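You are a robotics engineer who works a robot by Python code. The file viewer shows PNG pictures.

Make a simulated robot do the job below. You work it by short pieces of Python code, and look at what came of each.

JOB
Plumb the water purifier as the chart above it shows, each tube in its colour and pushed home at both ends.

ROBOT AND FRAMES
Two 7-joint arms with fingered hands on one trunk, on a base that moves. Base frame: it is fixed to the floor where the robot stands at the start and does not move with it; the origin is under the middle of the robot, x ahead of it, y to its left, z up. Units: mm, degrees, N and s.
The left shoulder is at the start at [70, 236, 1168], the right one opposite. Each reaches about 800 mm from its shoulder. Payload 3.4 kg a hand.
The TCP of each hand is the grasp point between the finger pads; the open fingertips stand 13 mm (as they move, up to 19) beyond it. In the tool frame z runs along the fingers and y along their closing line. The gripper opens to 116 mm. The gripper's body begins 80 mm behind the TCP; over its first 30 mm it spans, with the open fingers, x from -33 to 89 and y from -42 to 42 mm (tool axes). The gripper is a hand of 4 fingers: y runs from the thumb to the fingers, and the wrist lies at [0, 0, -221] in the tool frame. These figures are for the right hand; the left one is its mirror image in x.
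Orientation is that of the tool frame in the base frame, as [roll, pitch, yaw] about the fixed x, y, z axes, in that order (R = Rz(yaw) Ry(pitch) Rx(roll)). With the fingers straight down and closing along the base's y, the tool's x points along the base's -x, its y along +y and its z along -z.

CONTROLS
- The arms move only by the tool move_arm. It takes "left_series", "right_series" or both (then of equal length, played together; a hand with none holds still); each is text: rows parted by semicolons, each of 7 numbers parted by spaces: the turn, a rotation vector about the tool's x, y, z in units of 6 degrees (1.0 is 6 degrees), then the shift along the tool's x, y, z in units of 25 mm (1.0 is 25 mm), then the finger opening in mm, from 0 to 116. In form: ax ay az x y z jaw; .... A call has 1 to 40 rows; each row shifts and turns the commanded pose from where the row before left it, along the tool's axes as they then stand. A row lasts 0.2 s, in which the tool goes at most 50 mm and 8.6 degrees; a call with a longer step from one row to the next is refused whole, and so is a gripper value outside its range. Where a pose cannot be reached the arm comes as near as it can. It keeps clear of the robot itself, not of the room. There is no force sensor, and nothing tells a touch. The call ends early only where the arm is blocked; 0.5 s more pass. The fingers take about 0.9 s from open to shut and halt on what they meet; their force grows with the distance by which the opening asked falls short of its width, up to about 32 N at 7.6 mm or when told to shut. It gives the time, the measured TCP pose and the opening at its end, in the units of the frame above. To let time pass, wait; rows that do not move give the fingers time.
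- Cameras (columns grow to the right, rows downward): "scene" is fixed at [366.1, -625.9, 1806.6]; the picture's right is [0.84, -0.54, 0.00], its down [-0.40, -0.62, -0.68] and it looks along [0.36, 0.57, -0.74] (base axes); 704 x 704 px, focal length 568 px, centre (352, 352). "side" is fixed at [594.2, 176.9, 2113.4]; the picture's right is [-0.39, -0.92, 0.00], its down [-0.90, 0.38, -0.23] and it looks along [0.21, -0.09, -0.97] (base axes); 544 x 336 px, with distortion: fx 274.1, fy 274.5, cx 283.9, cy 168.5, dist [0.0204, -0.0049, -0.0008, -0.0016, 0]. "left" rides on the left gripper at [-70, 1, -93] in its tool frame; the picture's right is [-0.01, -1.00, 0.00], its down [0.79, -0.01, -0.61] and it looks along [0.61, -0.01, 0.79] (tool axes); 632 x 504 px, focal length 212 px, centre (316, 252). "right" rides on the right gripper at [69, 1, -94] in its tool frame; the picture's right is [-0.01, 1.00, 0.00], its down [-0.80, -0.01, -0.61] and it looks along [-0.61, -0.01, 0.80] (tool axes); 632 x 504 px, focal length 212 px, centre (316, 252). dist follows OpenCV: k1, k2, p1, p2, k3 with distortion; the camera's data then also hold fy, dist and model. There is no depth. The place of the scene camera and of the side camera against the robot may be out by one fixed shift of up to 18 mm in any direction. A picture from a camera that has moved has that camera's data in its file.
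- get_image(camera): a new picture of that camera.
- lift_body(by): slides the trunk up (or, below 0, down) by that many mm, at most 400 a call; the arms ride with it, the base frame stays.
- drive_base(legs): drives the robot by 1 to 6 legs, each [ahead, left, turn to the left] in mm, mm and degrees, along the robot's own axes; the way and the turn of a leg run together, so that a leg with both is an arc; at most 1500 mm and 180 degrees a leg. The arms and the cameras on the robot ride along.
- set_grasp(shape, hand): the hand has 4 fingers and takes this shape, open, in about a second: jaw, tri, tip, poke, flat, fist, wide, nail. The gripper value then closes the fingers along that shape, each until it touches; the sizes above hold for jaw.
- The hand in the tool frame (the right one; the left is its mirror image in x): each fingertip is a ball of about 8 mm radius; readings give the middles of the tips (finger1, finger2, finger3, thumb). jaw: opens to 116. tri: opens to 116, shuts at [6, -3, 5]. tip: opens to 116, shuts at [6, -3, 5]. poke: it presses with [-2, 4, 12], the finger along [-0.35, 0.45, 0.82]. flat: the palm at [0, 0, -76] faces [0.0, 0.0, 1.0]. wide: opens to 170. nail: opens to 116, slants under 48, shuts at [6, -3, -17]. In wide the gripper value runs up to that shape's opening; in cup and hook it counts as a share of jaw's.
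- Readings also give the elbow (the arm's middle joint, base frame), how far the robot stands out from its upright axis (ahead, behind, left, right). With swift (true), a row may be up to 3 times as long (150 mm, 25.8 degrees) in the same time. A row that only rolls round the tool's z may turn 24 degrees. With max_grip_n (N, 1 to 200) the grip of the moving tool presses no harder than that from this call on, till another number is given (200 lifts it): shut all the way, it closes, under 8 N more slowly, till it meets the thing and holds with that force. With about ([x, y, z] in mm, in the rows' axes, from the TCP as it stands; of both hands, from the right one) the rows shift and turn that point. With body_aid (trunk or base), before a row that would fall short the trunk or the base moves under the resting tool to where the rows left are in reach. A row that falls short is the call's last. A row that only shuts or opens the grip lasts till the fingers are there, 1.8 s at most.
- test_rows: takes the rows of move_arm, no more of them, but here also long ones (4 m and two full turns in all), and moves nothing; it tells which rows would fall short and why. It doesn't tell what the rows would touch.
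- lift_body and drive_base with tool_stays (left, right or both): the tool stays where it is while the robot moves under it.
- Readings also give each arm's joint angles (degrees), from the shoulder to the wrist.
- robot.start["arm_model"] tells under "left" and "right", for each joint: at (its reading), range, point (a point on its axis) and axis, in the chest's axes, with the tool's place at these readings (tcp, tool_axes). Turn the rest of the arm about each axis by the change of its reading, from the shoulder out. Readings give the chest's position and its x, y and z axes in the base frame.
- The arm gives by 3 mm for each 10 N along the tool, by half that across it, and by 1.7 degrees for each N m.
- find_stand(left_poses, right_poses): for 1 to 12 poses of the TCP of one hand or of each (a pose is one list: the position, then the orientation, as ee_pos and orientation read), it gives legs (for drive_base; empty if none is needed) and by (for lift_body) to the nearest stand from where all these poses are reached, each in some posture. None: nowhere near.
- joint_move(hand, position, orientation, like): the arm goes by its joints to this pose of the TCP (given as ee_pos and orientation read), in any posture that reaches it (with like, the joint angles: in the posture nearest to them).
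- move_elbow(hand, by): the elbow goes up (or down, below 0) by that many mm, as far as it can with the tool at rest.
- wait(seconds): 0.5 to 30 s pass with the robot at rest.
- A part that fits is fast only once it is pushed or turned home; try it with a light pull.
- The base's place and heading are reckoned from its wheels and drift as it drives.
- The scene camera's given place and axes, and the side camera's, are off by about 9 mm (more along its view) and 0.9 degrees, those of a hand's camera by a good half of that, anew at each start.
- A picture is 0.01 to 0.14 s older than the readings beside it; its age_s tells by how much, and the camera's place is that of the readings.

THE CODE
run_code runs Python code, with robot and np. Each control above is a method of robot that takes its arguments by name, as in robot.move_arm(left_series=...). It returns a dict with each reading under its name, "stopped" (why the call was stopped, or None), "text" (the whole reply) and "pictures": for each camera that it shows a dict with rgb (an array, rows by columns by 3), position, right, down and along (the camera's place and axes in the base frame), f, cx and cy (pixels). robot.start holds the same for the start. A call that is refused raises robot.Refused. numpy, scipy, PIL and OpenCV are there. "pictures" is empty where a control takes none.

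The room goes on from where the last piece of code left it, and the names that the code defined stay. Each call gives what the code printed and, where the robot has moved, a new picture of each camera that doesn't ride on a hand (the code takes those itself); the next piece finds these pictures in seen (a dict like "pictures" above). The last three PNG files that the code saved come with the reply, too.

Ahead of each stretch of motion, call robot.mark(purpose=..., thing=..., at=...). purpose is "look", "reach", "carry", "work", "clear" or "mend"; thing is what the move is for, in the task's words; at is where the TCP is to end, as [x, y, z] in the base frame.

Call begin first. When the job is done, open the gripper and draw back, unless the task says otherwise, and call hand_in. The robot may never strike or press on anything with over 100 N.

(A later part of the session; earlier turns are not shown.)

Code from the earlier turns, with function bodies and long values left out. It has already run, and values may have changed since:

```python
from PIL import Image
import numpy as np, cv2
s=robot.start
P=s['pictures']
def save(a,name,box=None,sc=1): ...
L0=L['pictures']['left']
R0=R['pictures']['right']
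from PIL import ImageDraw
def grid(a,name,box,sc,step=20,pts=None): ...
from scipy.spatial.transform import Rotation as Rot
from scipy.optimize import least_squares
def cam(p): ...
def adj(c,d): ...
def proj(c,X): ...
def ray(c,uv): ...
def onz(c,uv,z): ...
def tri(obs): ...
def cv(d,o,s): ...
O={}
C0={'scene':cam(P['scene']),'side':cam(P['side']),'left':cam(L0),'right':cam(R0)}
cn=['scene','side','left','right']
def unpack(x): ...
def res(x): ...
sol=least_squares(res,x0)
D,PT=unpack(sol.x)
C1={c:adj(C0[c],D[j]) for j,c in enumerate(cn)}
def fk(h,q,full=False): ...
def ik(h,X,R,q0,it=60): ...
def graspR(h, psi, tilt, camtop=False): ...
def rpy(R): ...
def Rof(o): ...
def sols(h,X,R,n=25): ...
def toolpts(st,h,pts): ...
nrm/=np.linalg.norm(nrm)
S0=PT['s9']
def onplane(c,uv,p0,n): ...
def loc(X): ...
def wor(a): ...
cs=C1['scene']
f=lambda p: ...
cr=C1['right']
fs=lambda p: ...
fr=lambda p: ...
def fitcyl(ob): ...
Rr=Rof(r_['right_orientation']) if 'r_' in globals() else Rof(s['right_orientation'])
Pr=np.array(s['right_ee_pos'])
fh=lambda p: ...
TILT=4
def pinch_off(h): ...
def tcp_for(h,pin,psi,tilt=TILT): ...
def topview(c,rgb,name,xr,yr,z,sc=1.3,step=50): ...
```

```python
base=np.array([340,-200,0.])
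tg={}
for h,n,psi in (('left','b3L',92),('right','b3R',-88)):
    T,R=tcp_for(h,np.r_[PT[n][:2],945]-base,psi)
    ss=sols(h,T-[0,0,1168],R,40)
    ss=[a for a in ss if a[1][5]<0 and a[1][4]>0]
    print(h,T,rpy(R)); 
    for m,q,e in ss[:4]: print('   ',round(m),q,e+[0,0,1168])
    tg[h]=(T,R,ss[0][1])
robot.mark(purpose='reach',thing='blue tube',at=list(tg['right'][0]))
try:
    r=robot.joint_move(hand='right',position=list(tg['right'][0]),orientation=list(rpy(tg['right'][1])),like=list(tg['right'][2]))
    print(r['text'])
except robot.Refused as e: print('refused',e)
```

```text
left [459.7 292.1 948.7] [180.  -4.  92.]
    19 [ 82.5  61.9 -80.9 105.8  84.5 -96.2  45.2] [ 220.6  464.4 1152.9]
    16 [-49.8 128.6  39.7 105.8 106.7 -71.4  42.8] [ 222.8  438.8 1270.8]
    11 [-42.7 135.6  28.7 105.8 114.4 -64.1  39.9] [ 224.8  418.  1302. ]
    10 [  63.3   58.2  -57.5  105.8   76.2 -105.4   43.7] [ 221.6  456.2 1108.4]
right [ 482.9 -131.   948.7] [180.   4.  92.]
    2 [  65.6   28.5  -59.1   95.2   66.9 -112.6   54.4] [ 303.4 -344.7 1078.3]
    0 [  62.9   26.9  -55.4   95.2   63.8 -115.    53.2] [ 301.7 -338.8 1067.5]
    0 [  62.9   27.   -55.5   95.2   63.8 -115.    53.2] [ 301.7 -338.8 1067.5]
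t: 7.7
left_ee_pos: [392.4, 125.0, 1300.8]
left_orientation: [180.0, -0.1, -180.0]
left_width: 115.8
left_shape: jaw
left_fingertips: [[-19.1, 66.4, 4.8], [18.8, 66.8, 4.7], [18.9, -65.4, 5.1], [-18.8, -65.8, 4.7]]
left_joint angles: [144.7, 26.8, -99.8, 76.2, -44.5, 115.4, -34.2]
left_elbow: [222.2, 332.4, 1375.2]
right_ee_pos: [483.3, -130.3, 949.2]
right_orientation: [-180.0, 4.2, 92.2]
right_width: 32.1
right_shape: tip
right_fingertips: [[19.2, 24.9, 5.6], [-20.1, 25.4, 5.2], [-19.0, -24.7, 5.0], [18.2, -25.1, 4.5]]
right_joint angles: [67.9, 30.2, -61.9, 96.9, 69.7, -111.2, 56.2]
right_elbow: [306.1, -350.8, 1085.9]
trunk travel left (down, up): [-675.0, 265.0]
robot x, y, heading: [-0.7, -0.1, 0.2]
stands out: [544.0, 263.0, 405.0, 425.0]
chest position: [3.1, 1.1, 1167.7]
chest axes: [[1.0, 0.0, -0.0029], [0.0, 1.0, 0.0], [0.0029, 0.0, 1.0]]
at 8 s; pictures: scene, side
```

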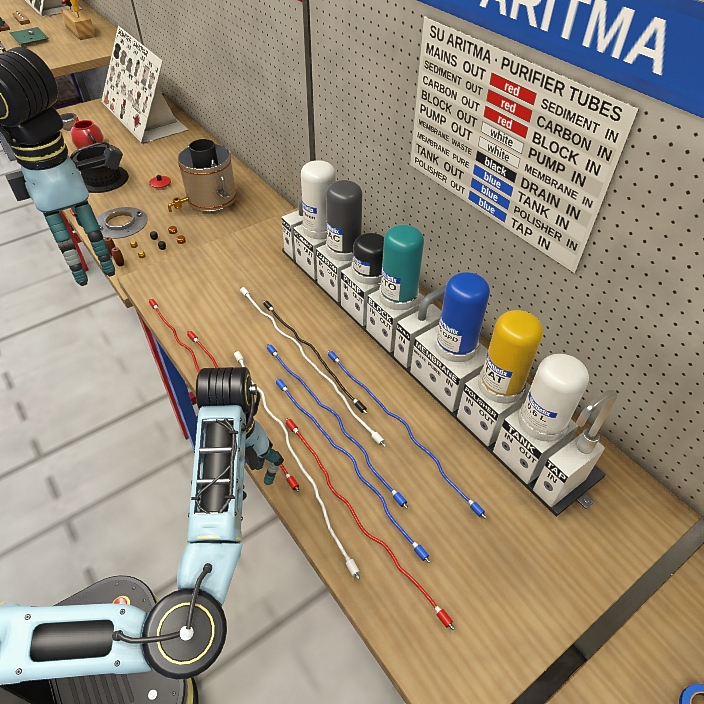

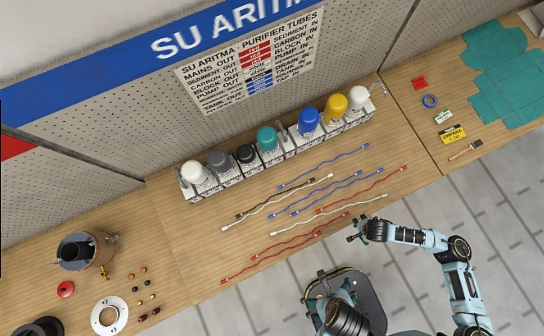

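```python
SHOTS=[]
def shot(h,st):
    p=robot.get_image(camera=h)['pictures'][h]
    d=dict(h=h,rgb=p['rgb'],c=cam(p),P=np.array(st[h+'_ee_pos']),R=Rof(st[h+'_orientation']),tips=np.array(st[h+'_fingertips']),base=st['robot x, y, heading'],t=st['t'])
    SHOTS.append(d); return d
T,R,_=tg['left']
q,e=ik('left',T-[0,0,1168],R,[100,58,-105,105,98,-83,47]);print(q,e)
robot.mark(purpose='reach',thing='blue tube',at=list(T))
st=robot.joint_move(hand='left',position=list(T),orientation=list(rpy(R)),like=list(q))
print(st['text'])
a=shot('left',st);b=shot('right',st)
save(a['rgb'],'l.png',None,2);save(b['rgb'],'r.png',None,2)
```

```text
[ 103.5   61.3 -106.2  105.7   92.4  -87.1   45.5] 4.781700966419137e-05
t: 12.9
left_ee_pos: [460.3, 292.5, 948.8]
left_orientation: [179.9, -3.8, 92.1]
left_width: 115.9
left_shape: jaw
left_fingertips: [[-19.1, 66.4, 4.8], [18.8, 66.8, 4.7], [18.9, -65.4, 5.1], [-18.8, -65.8, 4.7]]
left_joint angles: [100.2, 62.8, -101.7, 107.4, 90.8, -88.7, 46.2]
left_elbow: [220.5, 467.7, 1187.9]
right_ee_pos: [482.7, -130.4, 949.0]
right_orientation: [179.9, 4.2, 92.2]
right_width: 32.1
right_shape: tip
right_fingertips: [[19.2, 24.9, 5.6], [-20.1, 25.4, 5.2], [-19.0, -24.7, 5.0], [18.2, -25.1, 4.5]]
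right_joint angles: [67.7, 30.1, -62.1, 96.9, 69.5, -111.0, 56.3]
right_elbow: [307.4, -352.4, 1083.9]
trunk travel left (down, up): [-675.0, 265.0]
robot x, y, heading: [-0.7, -0.1, 0.2]
stands out: [544.0, 263.0, 536.0, 424.0]
chest position: [2.2, 1.0, 1169.0]
chest axes: [[1.0, 0.0, -0.0029], [0.0, 1.0, -0.0007], [0.0029, 0.0007, 1.0]]
at 13 s; pictures: scene, side, l.png, r.png
```

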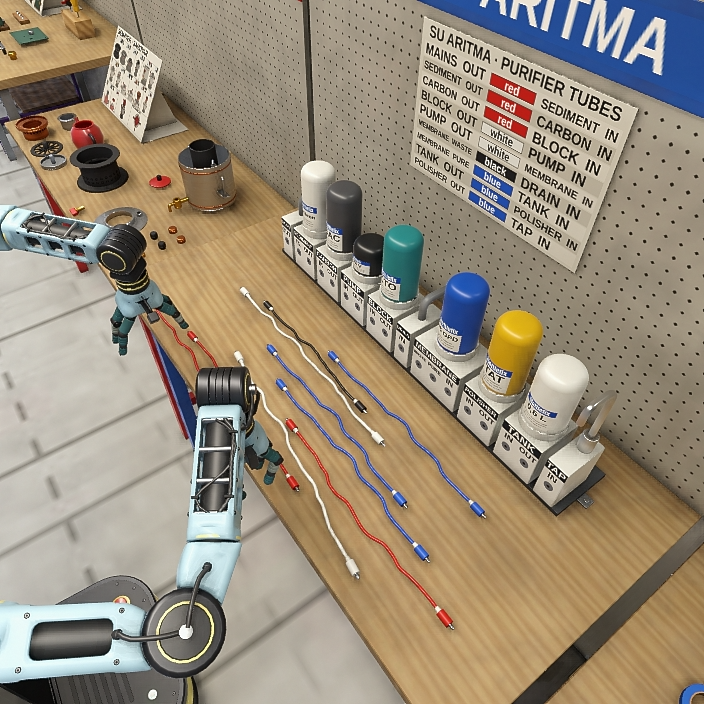

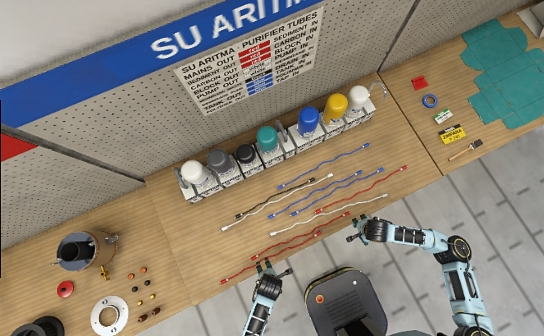

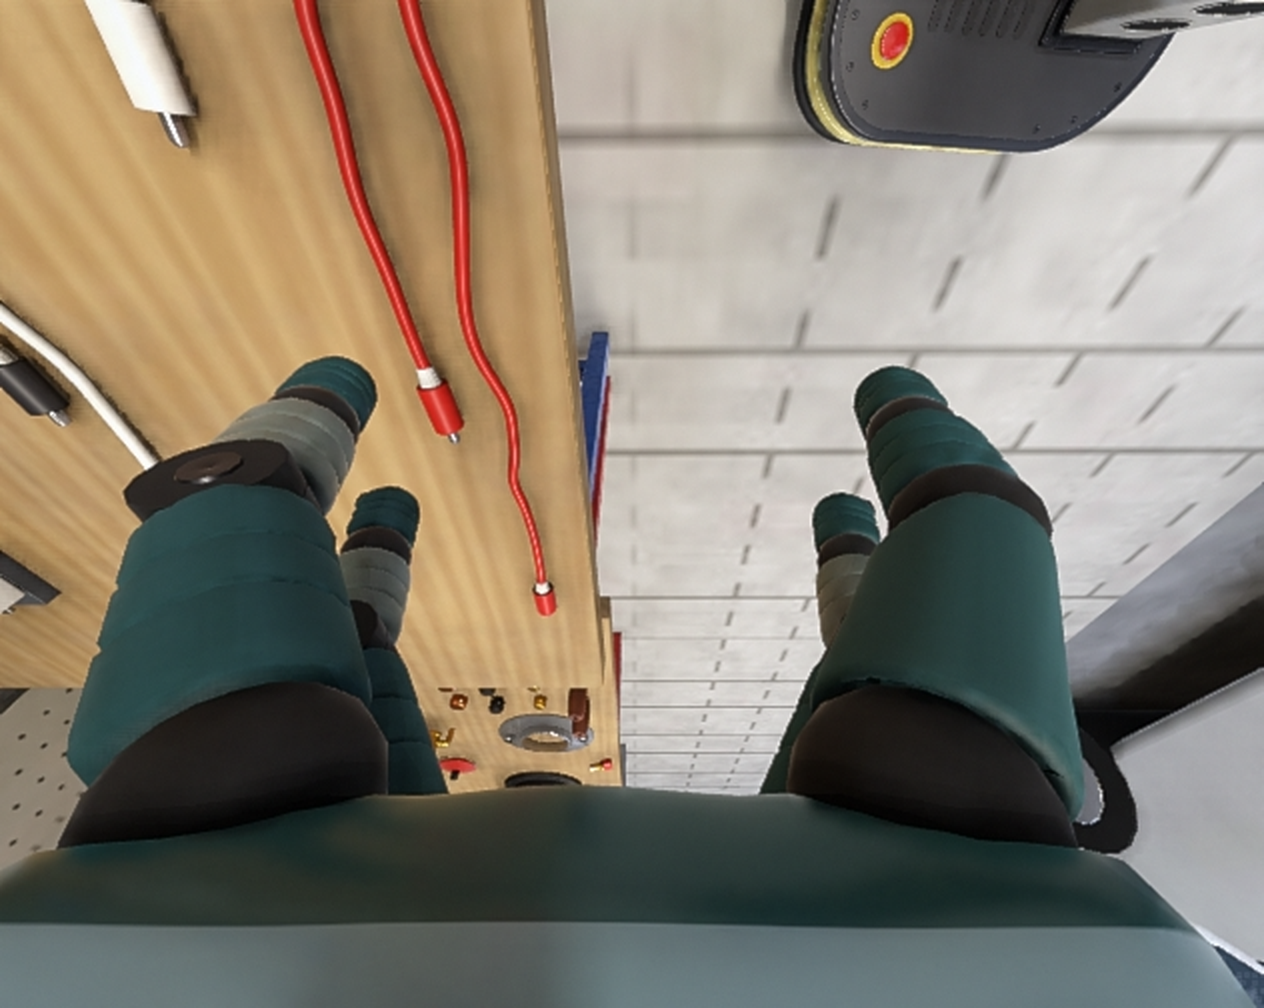

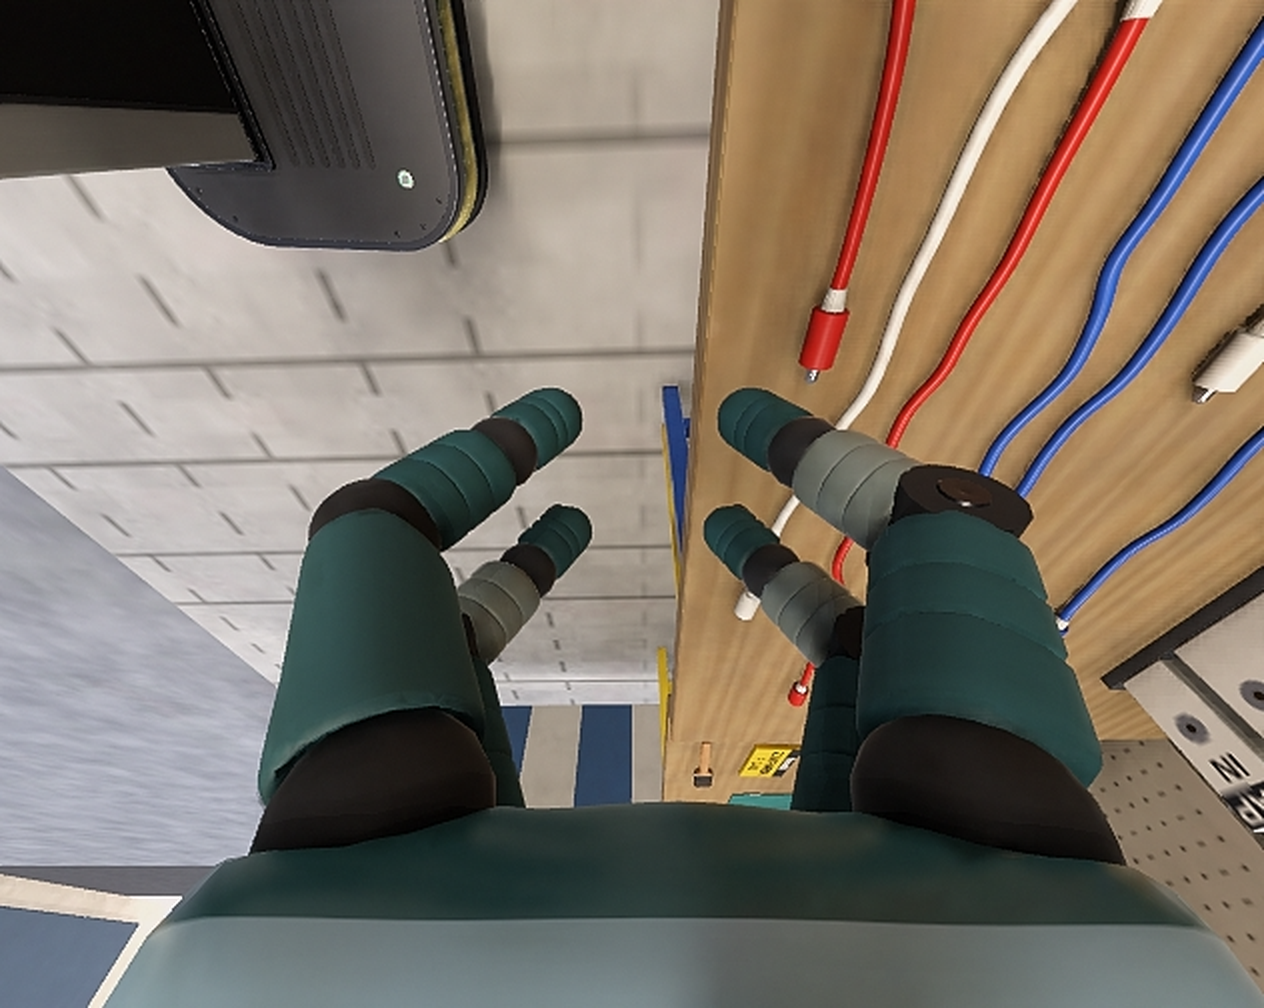

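```python
SH0=[dict(h='left',rgb=L0['rgb'],c=cam(L0),P=np.array(s['left_ee_pos']),R=Rof(s['left_orientation']),tips=np.array(s['left_fingertips'])),
     dict(h='right',rgb=R0['rgb'],c=cam(R0),P=np.array(s['right_ee_pos']),R=Rof(s['right_orientation']),tips=np.array(s['right_fingertips']))]
np.set_printoptions(precision=2)
NOM={}
for h in ('left','right'):
    ds=[d for d in SH0+SHOTS if d['h']==h]
    for d in ds: print(h,d['R'].T@(d['c']['p']-d['P']),Rot.from_matrix(d['R'].T@d['c']['R']).as_rotvec(degrees=True))
    NOM[h]=dict(ds[0]['c'],p=np.mean([d['R'].T@(d['c']['p']-d['P']) for d in ds],0),R=Rot.from_matrix([d['R'].T@d['c']['R'] for d in ds]).mean().as_matrix())
def camof(d,CT):
    c=dict(CT[d['h']]); c['p']=d['P']+d['R']@c['p']; c['R']=d['R']@c['R']; return c
grid(SHOTS[1]['rgb'],'a.png',(240,180,400,300),8,pts=proj(NOM['right'],SHOTS[1]['tips']))
grid(SHOTS[0]['rgb'],'b.png',(130,165,490,285),4,pts=proj(NOM['left'],SHOTS[0]['tips']))
```

```text
left [-70.5   1.2 -94.6] [-29.18  29.43 -87.06]
left [-70.7    0.35 -93.69] [-29.17  29.46 -87.  ]
right [ 71.43   0.64 -95.72] [-29.14 -29.52  87.08]
right [ 69.94  -0.79 -94.78] [-29.11 -29.52  87.13]
at 13 s; pictures: a.png, b.png
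```

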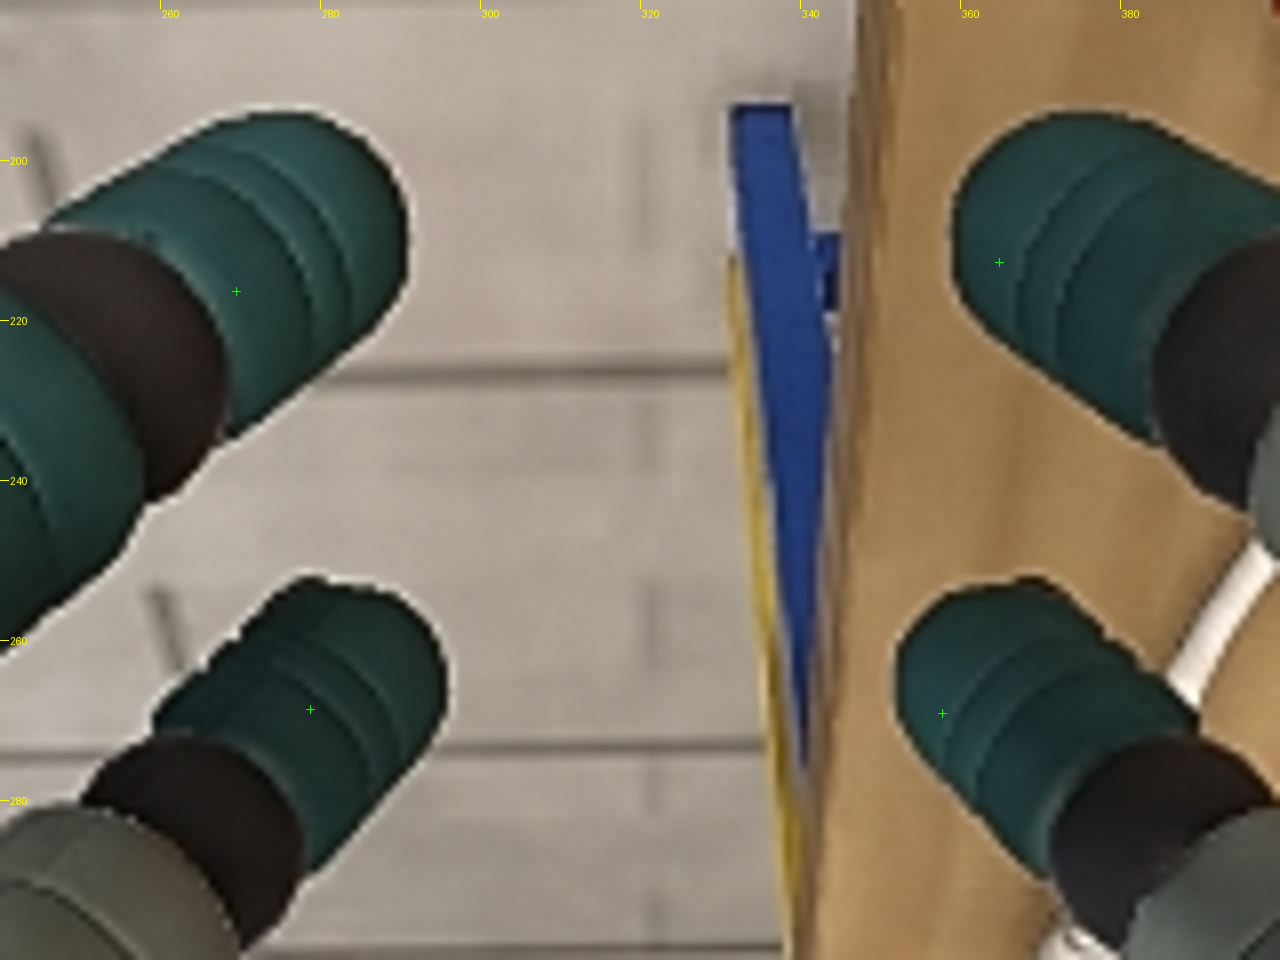

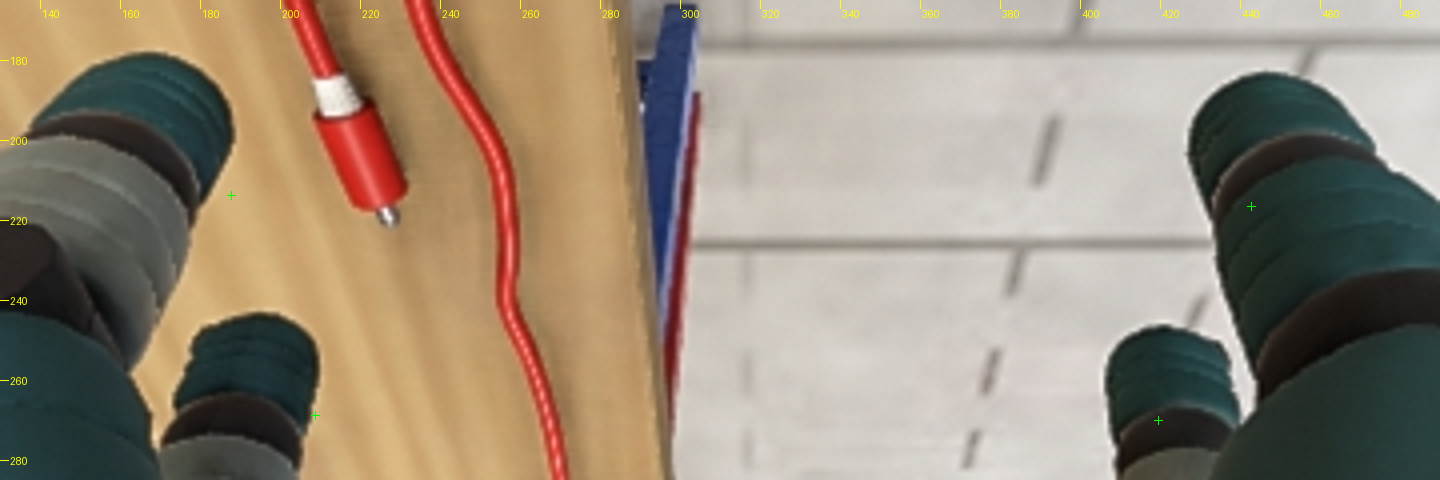

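```python
from scipy.ndimage import map_coordinates
def samp(img,uv):
    return np.stack([map_coordinates(img[...,k].astype(float),[uv[...,1]-.5,uv[...,0]-.5],order=1,mode='nearest') for k in range(3)],-1)
def tipedge(rgb,c0,r0,angs):
    o=[]
    for a in angs:
        d=np.array([np.cos(np.radians(a)),np.sin(np.radians(a))]); t=np.arange(r0-5,r0+5,.1)
        v=samp(rgb,c0+t[:,None]*d)[:,0]
        g=np.convolve(np.gradient(v),np.ones(9)/9,'same'); o.append(c0+t[np.argmax(g)]*d)
    return np.array(o)
TE=[]
def addtips(d,cs_,W):
    h=d['h']; sx=1 if h=='right' else -1
    for (u,v,r0),(tx,side) in zip(cs_,((19,-1),(19,1),(-19,-1),(-19,1))):
        # side: -1 = picture left
        ty=side*(1 if h=='right' else -1)*W
        angs=np.arange(-80,11,10) if side<0 else np.arange(170,261,10)
        if tx<0: angs=np.arange(-65,11,10) if side<0 else np.arange(170,246,10)
        TE.append((h,np.array([tx*sx,ty,5.]),tipedge(d['rgb'],np.array([u,v]),r0,angs)))
addtips(SHOTS[1],[(275.5,209.5,15.5),(374.5,209.5,15.5),(283,266,13),(365,266,13)],25)
addtips(SH0[1],[(194,211,17),(456,211,17),(216,267,14),(433,267,14)],66)
addtips(SHOTS[0],[(168,196,19),(446,201,18),(194,258,15),(421,261,14.5)],66)
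grid(SHOTS[1]['rgb'],'a.png',(240,180,400,300),6,pts=np.concatenate([t[2] for t in TE[:4]]))
grid(SH0[1]['rgb'],'b.png',(130,165,490,285),4,pts=np.concatenate([t[2] for t in TE[4:8]]))
grid(SHOTS[0]['rgb'],'c.png',(130,165,490,285),4,pts=np.concatenate([t[2] for t in TE[8:]]))
SH0[0]['obs']=O['left'];SH0[1]['obs']=O['right']
SHOTS[0]['obs']=cv(dict(r2L=(439,406),r1L=(545,601),kL=(30,389)),(0,0),2)
SHOTS[1]['obs']=cv(dict(r2R=(824,339),w2R=(1232,363),w1R=(747,604),r3R=(798,693),s17=(1190,729),s16=(1256,695)),(0,0),2)
HS=SH0+SHOTS[:2]
def tipres(CT,rad):
    r=[]
    for h,X,E in TE:
        c=CT[h]; v=X-c['p']
        for e in E:
            d=ray(c,e); r.append((np.linalg.norm(v-d*(v@d))-rad)/0.5)
    return r
def res2(x):
    D,pts=unpack(x[:82]); r=[]; CT={'left':adj(NOM['left'],D[2]),'right':adj(NOM['right'],D[3])}
    for j,c in enumerate(cn[:2]):
        cc=adj(C0[c],D[j]); r+=list(D[j]/np.array([8,8,12,.7,.7,.7]))
        for n,u in O[c].items(): r+=list((proj(cc,pts[n])-u)/0.35)
    r+=list((D[2:]/np.array([5,5,7,.5,.5,.5])).ravel())
    for k,d in enumerate(HS):
        e=x[83+6*k:89+6*k]; cc=adj(camof(d,CT),e); r+=list(e/np.array([.6,.6,.6,.12,.12,.12]))
        for n,u in d['obs'].items(): r+=list((proj(cc,pts[n])-u)/0.4)
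    r+=tipres(CT,x[82]); r.append((x[82]-8)/.3)
    return np.array(r)
sol2=least_squares(res2,np.r_[sol.x,8,np.zeros(24)]); D,PT=unpack(sol2.x[:82])
print(D,sol2.x[24:28],sol2.x[27]*1000,sol2.x[82],np.sqrt(np.mean(sol2.fun**2)),sol2.x[83:].reshape(4,6))
CT={'left':adj(NOM['left'],D[2]),'right':adj(NOM['right'],D[3])}
print(CT['left']['p'],CT['right']['p'],np.std(tipres(CT,sol2.x[82]))*.5)
C1={c:adj(C0[c],D[j]) for j,c in enumerate(cn[:2])}; cs=C1['scene']
for n in PT: print(n,PT[n])
print(np.diff([PT[f's{i}'][1] for i in range(18)]))
cov=np.linalg.inv(sol2.jac.T@sol2.jac); print(np.sqrt(np.diag(cov))[:32])
```

```text
[[-9.55  7.02 -0.02 -0.34  0.67 -0.48]
 [ 3.81 -0.2   8.43 -0.28 -0.03 -0.12]
 [ 4.11  7.05  8.33 -0.01  0.12 -0.38]
 [-3.75  2.29  3.56  0.18  0.01 -0.34]] [849.3  901.72 904.55  -0.06] -61.43438489813027 7.721338770148774 0.5579784778399306 [[-0.23 -0.04 -0.09  0.05  0.02  0.07]
 [-0.19 -0.2   0.38  0.04 -0.03 -0.04]
 [ 0.28  0.45 -0.04 -0.05 -0.04 -0.02]
 [ 0.19  0.3   0.15  0.04  0.    0.01]]
[-59.99  -3.44 -91.81] [ 66.74  -3.87 -93.82] 0.2780774186603769
r1L [510.46 489.31 849.3 ]
r1R [534.22  30.34 849.3 ]
r2L [548.93 332.88 849.3 ]
r2R [ 562.38 -124.    849.3 ]
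w1L [611.73 219.52 849.3 ]
w1R [ 570.24 -318.69  849.3 ]
r3L [622.72  -7.46 849.3 ]
r3R [ 650.33 -464.76  849.3 ]
b1L [654.76  98.38 849.3 ]
b1R [ 684.43 -359.69  849.3 ]
b2L [684.4  198.99 849.3 ]
b2R [ 711.81 -259.4   849.3 ]
w2L [716.36 409.92 849.3 ]
w2R [ 752.34 -128.54  849.3 ]
kL [743.46 334.42 849.3 ]
kR [766.62 -43.19 849.3 ]
b3L [792.02 108.36 849.3 ]
b3R [ 818.64 -350.69  849.3 ]
s0 [875.69 469.75 901.72]
s1 [879.17 413.16 901.72]
s2 [881.99 367.28 901.72]
s3 [885.42 311.44 901.72]
s4 [888.2  266.23 901.72]
s5 [891.64 210.13 901.72]
s6 [894.41 165.13 901.72]
s7 [897.85 109.04 901.72]
s8 [900.6   64.24 901.72]
s9 [904.08   7.74 901.72]
s10 [907.58 -49.3  901.72]
s11 [910.3  -93.62 901.72]
s12 [ 913.06 -138.51  901.72]
s13 [ 916.56 -195.49  901.72]
s14 [ 919.3  -240.15  901.72]
s15 [ 922.84 -297.68  901.72]
s16 [ 925.58 -342.37  901.72]
s17 [ 929.08 -399.32  901.72]
[-56.59 -45.88 -55.84 -45.21 -56.1  -44.99 -56.09 -44.8  -56.5  -57.04 -44.32 -44.89 -56.99 -44.65 -57.54 -44.69 -56.95]
[3.1  3.76 2.59 0.18 0.16 0.13 5.87 6.51 2.88 0.3  0.25 0.14 0.36 0.34 0.36 0.14 0.13 0.1  0.27 0.32 0.35 0.12 0.11 0.09 1.17 1.42 1.71 0.   0.96
 1.41 0.75 0.7 ]
at 13 s; pictures: a.png, b.png, c.png
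```

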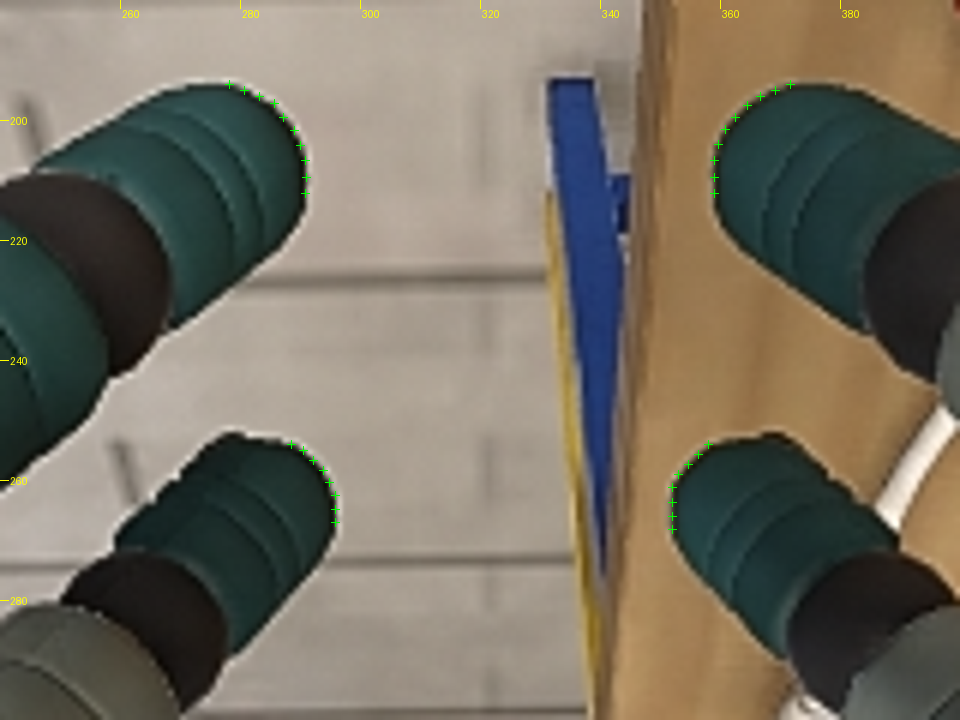

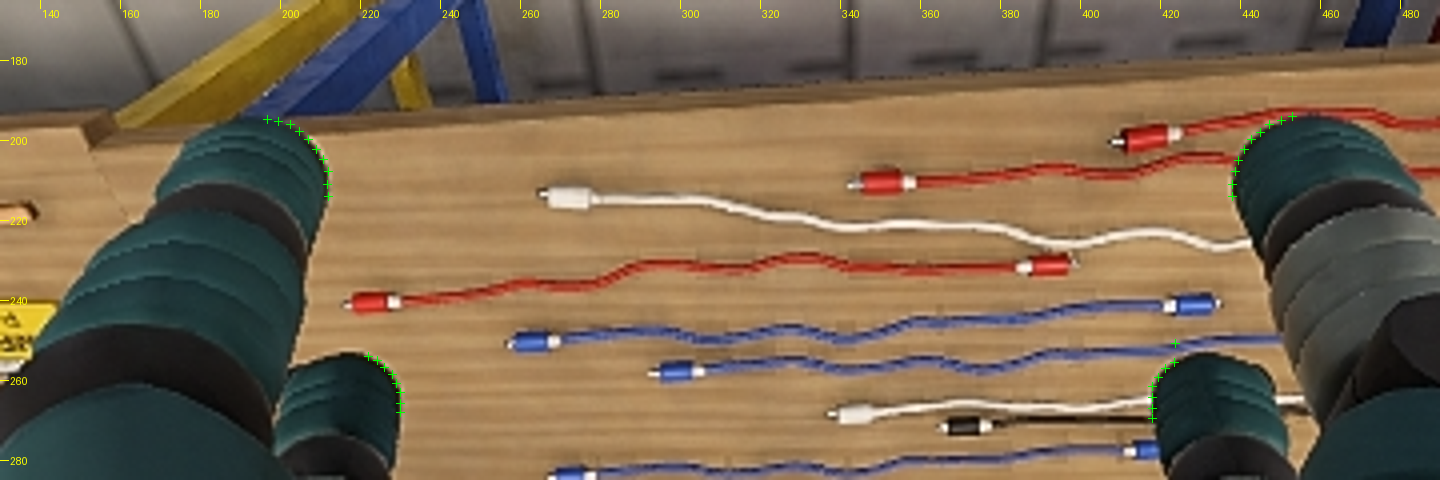

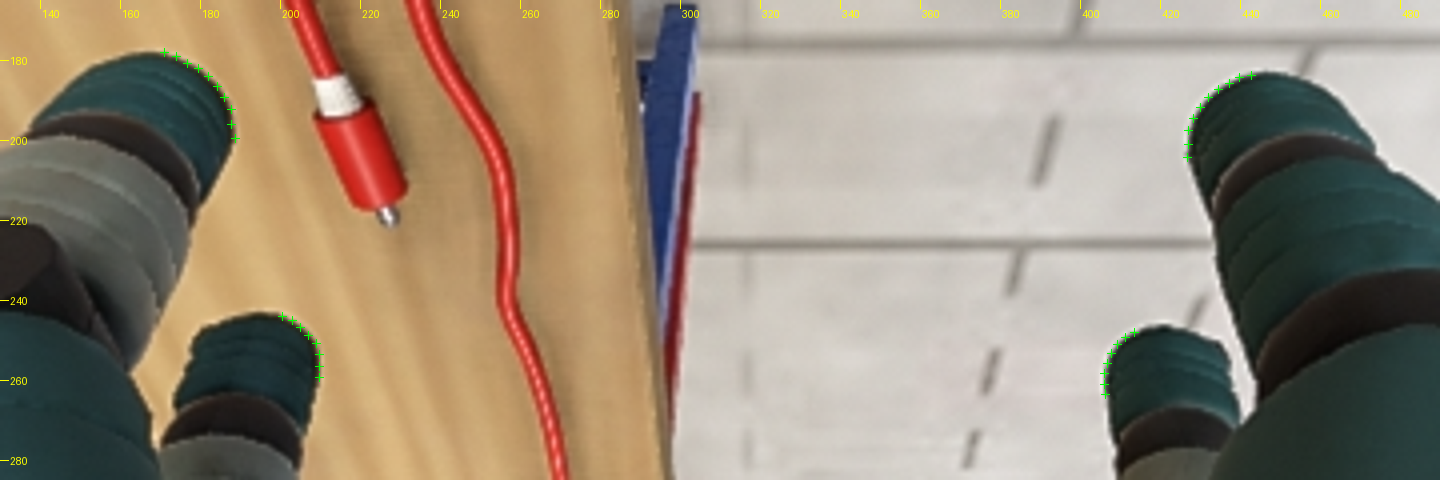

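```python
robot.mark(purpose='reach',thing='blue tube',at=[818,-331,949])
st=robot.drive_base(legs=[[335,-201,0]])
print(st['text'])
a=shot('left',st);b=shot('right',st)
def allpts(d): return proj(camof(d,CT),np.array([PT[n] for n in PT if (PT[n]-camof(d,CT)['p'])@camof(d,CT)['R'][:,2]>10]))
grid(a['rgb'],'l.png',(0,0,632,504),2,50,allpts(a));grid(b['rgb'],'r.png',(0,0,632,504),2,50,allpts(b))
```

```text
t: 15.9
left_ee_pos: [792.2, 96.4, 948.4]
left_orientation: [-180.0, -3.8, 92.5]
left_width: 115.9
left_shape: jaw
left_fingertips: [[-19.1, 66.4, 4.8], [18.8, 66.8, 4.7], [18.9, -65.4, 5.1], [-18.8, -65.8, 4.7]]
left_joint angles: [100.2, 62.7, -101.7, 107.2, 90.9, -88.7, 46.2]
left_elbow: [554.2, 268.2, 1191.8]
right_ee_pos: [820.1, -325.3, 948.0]
right_orientation: [180.0, 4.3, 92.5]
right_width: 32.1
right_shape: tip
right_fingertips: [[19.2, 24.9, 5.6], [-20.1, 25.4, 5.2], [-19.0, -24.7, 5.0], [18.2, -25.1, 4.5]]
right_joint angles: [67.8, 30.1, -62.1, 96.9, 69.5, -111.0, 56.2]
right_elbow: [642.2, -546.8, 1087.9]
trunk travel left (down, up): [-676.0, 264.0]
robot x, y, heading: [334.2, -199.5, 0.3]
stands out: [545.0, 263.0, 535.0, 425.0]
chest position: [337.6, -198.4, 1169.1]
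chest axes: [[1.0, 0.0073, -0.0035], [-0.0073, 1.0, -0.0004], [0.0035, 0.0004, 1.0]]
at 16 s; pictures: scene, side, l.png, r.png
```

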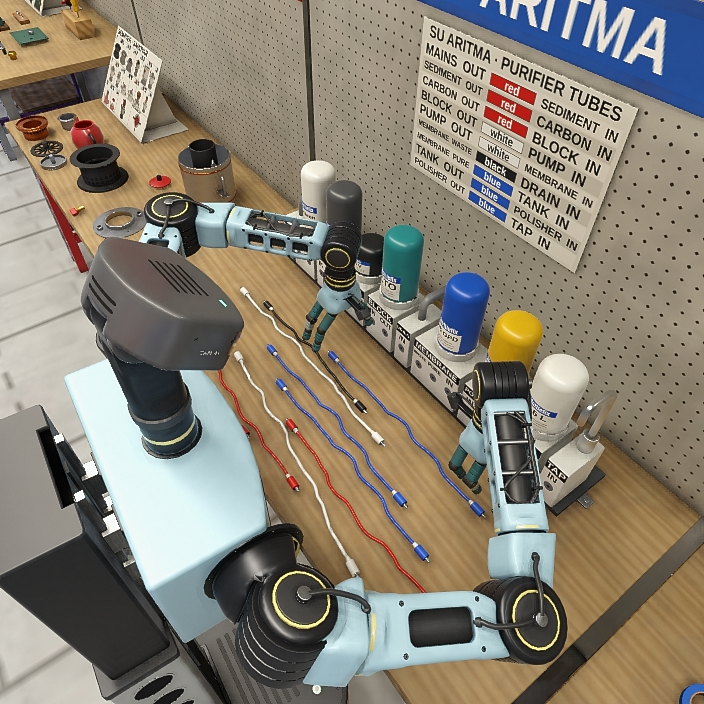

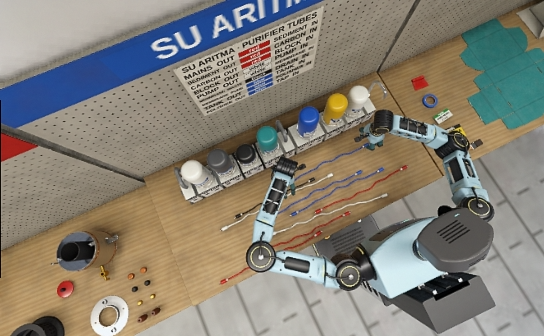

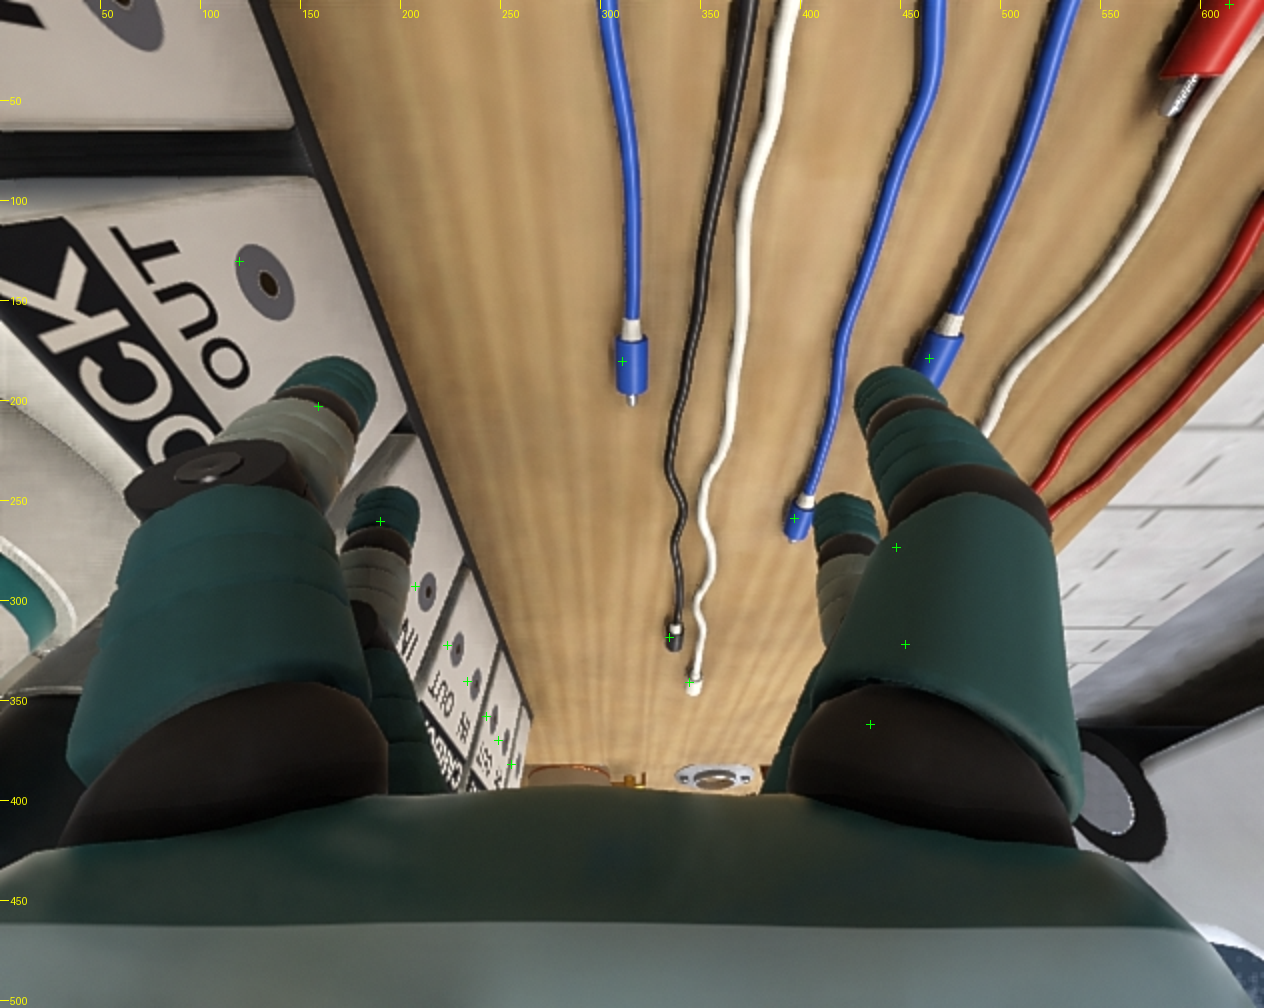

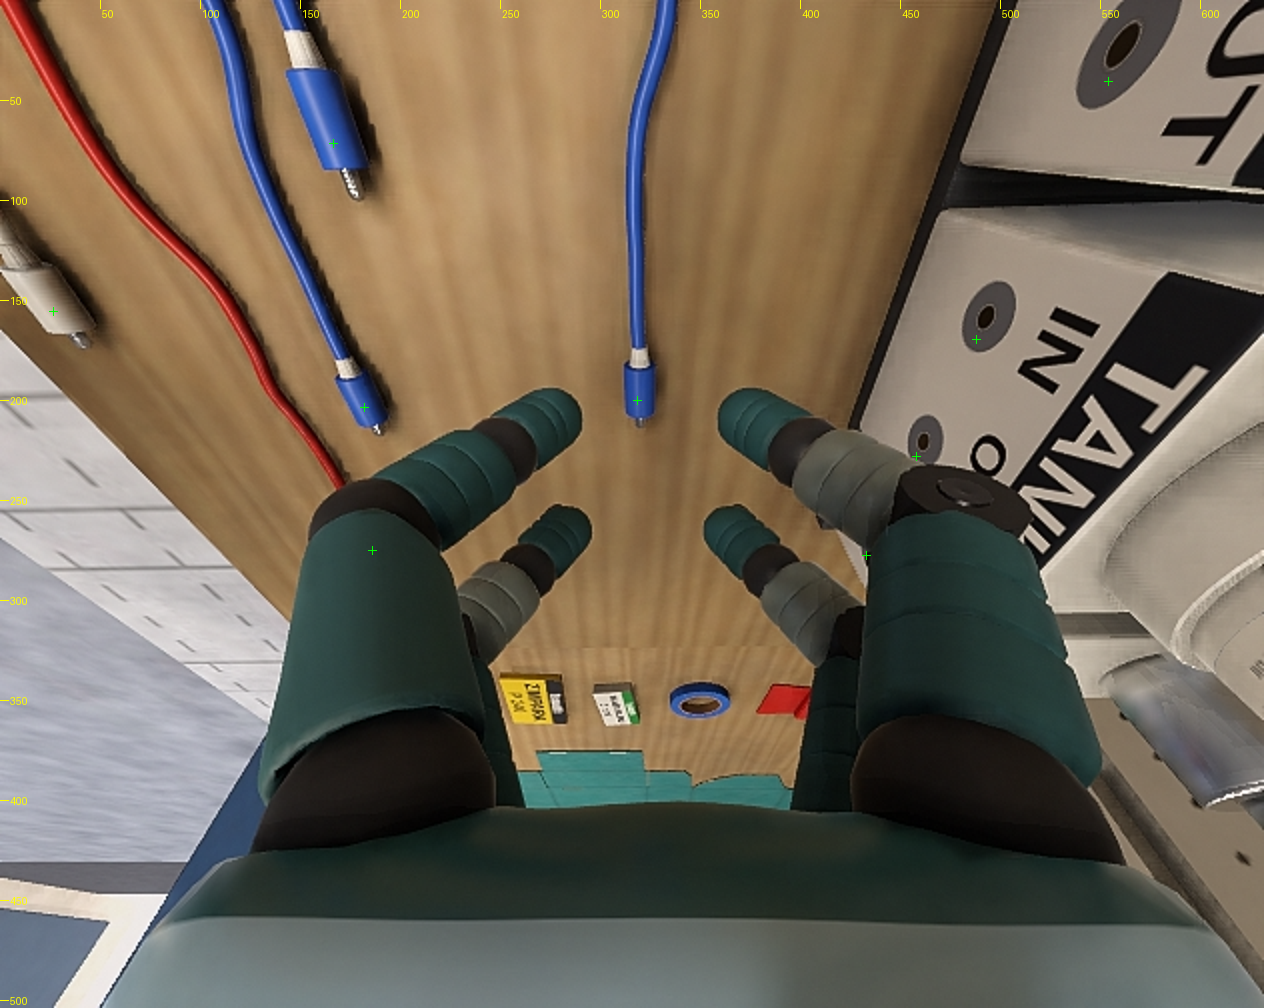

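```python
from scipy.signal import fftconvolve
UP=np.array([0,0,1.])
def Rz(a): return Rot.from_euler('z',a,degrees=True).as_matrix()
def w2r(X,g): return (np.asarray(X,float)-[900,0,0])@Rz(g[2]).T+[900+g[0],g[1],0]
def facepatch(c,rgb,X,latv,half=24,sc=4):
    t=np.arange(-half,half+1e-6,1/sc); A,B=np.meshgrid(t,t)
    W=X-A[...,None]*latv-B[...,None]*UP
    uv=proj(c,W); ok=(uv[...,0]>1)&(uv[...,0]<631)&(uv[...,1]>1)&(uv[...,1]<503)&(((W-c['p'])@c['R'][:,2])>5)
    return samp(rgb,uv),ok
def findsock(c,rgb,X,latv,search=9):
    sc=4;half=search+15
    im,ok=facepatch(c,rgb,X,latv,half,sc); g=im.mean(-1)
    if ok.mean()<.5: return None
    t=np.arange(-13,13.01,1/sc);A,B=np.meshgrid(t,t);rr=np.hypot(A,B)
    T=np.where(rr<3,0.1,np.where(rr<10,.45,1.)).astype(np.float32)
    m=cv2.matchTemplate(g.astype(np.float32),T,cv2.TM_CCOEFF_NORMED); j,i=np.unravel_index(m.argmax(),m.shape)
    c0=np.array([i+52.,j+52.]); 
    pts=[]
    for a in np.radians(np.arange(0,360,7.5)):
        d=np.array([np.cos(a),np.sin(a)]); tt=np.arange(6.5,13.5,.1); p=c0+tt[:,None]*d*sc
        if p.min()<0 or p.max()>g.shape[0]-1 or not ok[p[:,1].astype(int),p[:,0].astype(int)].all(): continue
        v=samp(im,p+.5); vi,vo=v[:12].mean(0),v[-12:].mean(0)
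        if vo.mean()<1.25*vi.mean() or np.ptp(vi)>.3*vi.mean() or np.ptp(vo)>.25*vo.mean() or vi.mean()<.35*vo.mean(): continue
        fr_=np.clip((v.mean(1)-vi.mean())/(vo.mean()-vi.mean()),0,1)
        pts.append(c0+d*sc*(tt[-1]+.05-fr_.sum()*.1))
    if len(pts)<14: return None
    pts=np.array(pts)
    f_=least_squares(lambda x:np.r_[np.linalg.norm(pts-x[:2],axis=1)-x[2],(x[2]-RING*sc)*1.0],[*c0,40],loss='soft_l1',f_scale=.6)
    a,b=f_.x[:2]/sc-half; Xn=X-a*latv-b*UP
    return dict(uv=proj(c,Xn),X=Xn,r=f_.x[2]/sc,n=len(pts),rms=np.median(np.abs(f_.fun))/sc,score=m.max())
RING=10.
G={0:np.zeros(3),1:np.array([-5,-3,0.])}
def frame(k):
    l=PT['s0']-PT['s17'];l/=np.linalg.norm(l); l=Rz(G[k][2])@l
    return np.cross(l,UP),l
def detect(d,k,which=range(18),search=9,pr=True,minscore=.55):
    c=camof(d,CT); n_,l_=frame(k); d['k']=k; d.setdefault('obs',{})
    for i in which:
        X=w2r(PT[f's{i}'],G[k]); v=X-c['p']
        if v@c['R'][:,2]<10 or np.linalg.norm(v)>420: continue
        u=proj(c,X)
        if not(0<u[0]<632 and 0<u[1]<504): continue
        o=findsock(c,d['rgb'],X,l_,search)
        if o and o['score']>minscore and o['rms']<.35:
            d['obs'][f's{i}']=o['uv']
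            if pr: print(d['h'],i,o['uv'],'d',np.array([(o['X']-X)@l_,(o['X']-X)[2]]),'r %.2f n %d rms %.2f sc %.2f'%(o['r'],o['n'],o['rms'],o['score']))
for d in HS: d['k']=0
detect(SHOTS[2],1);detect(SHOTS[3],1)
grid(SHOTS[2]['rgb'],'a.png',(280,140,350,220),12,10);grid(SHOTS[3]['rgb'],'b.png',(120,0,350,230),5,10)
```

```text
left 1 [252.91 371.08] d [5.7  0.23] r 9.86 n 48 rms 0.29 sc 0.90
left 2 [247.09 359.78] d [6.9  0.21] r 9.73 n 48 rms 0.21 sc 0.92
left 3 [237.96 342.22] d [6.18 0.32] r 9.79 n 48 rms 0.18 sc 0.93
left 4 [228.86 324.76] d [6.8  0.43] r 9.71 n 48 rms 0.17 sc 0.94
left 5 [213.87 296.03] d [6.7  0.59] r 9.71 n 48 rms 0.13 sc 0.96
left 8 [133.66 141.96] d [8.19 0.89] r 9.80 n 48 rms 0.04 sc 0.97
right 14 [562.04  22.96] d [7.74 5.88] r 9.59 n 31 rms 0.03 sc 0.84
right 15 [493.5  158.88] d [11.4   6.28] r 9.50 n 45 rms 0.05 sc 0.93
at 16 s; pictures: a.png, b.png
```

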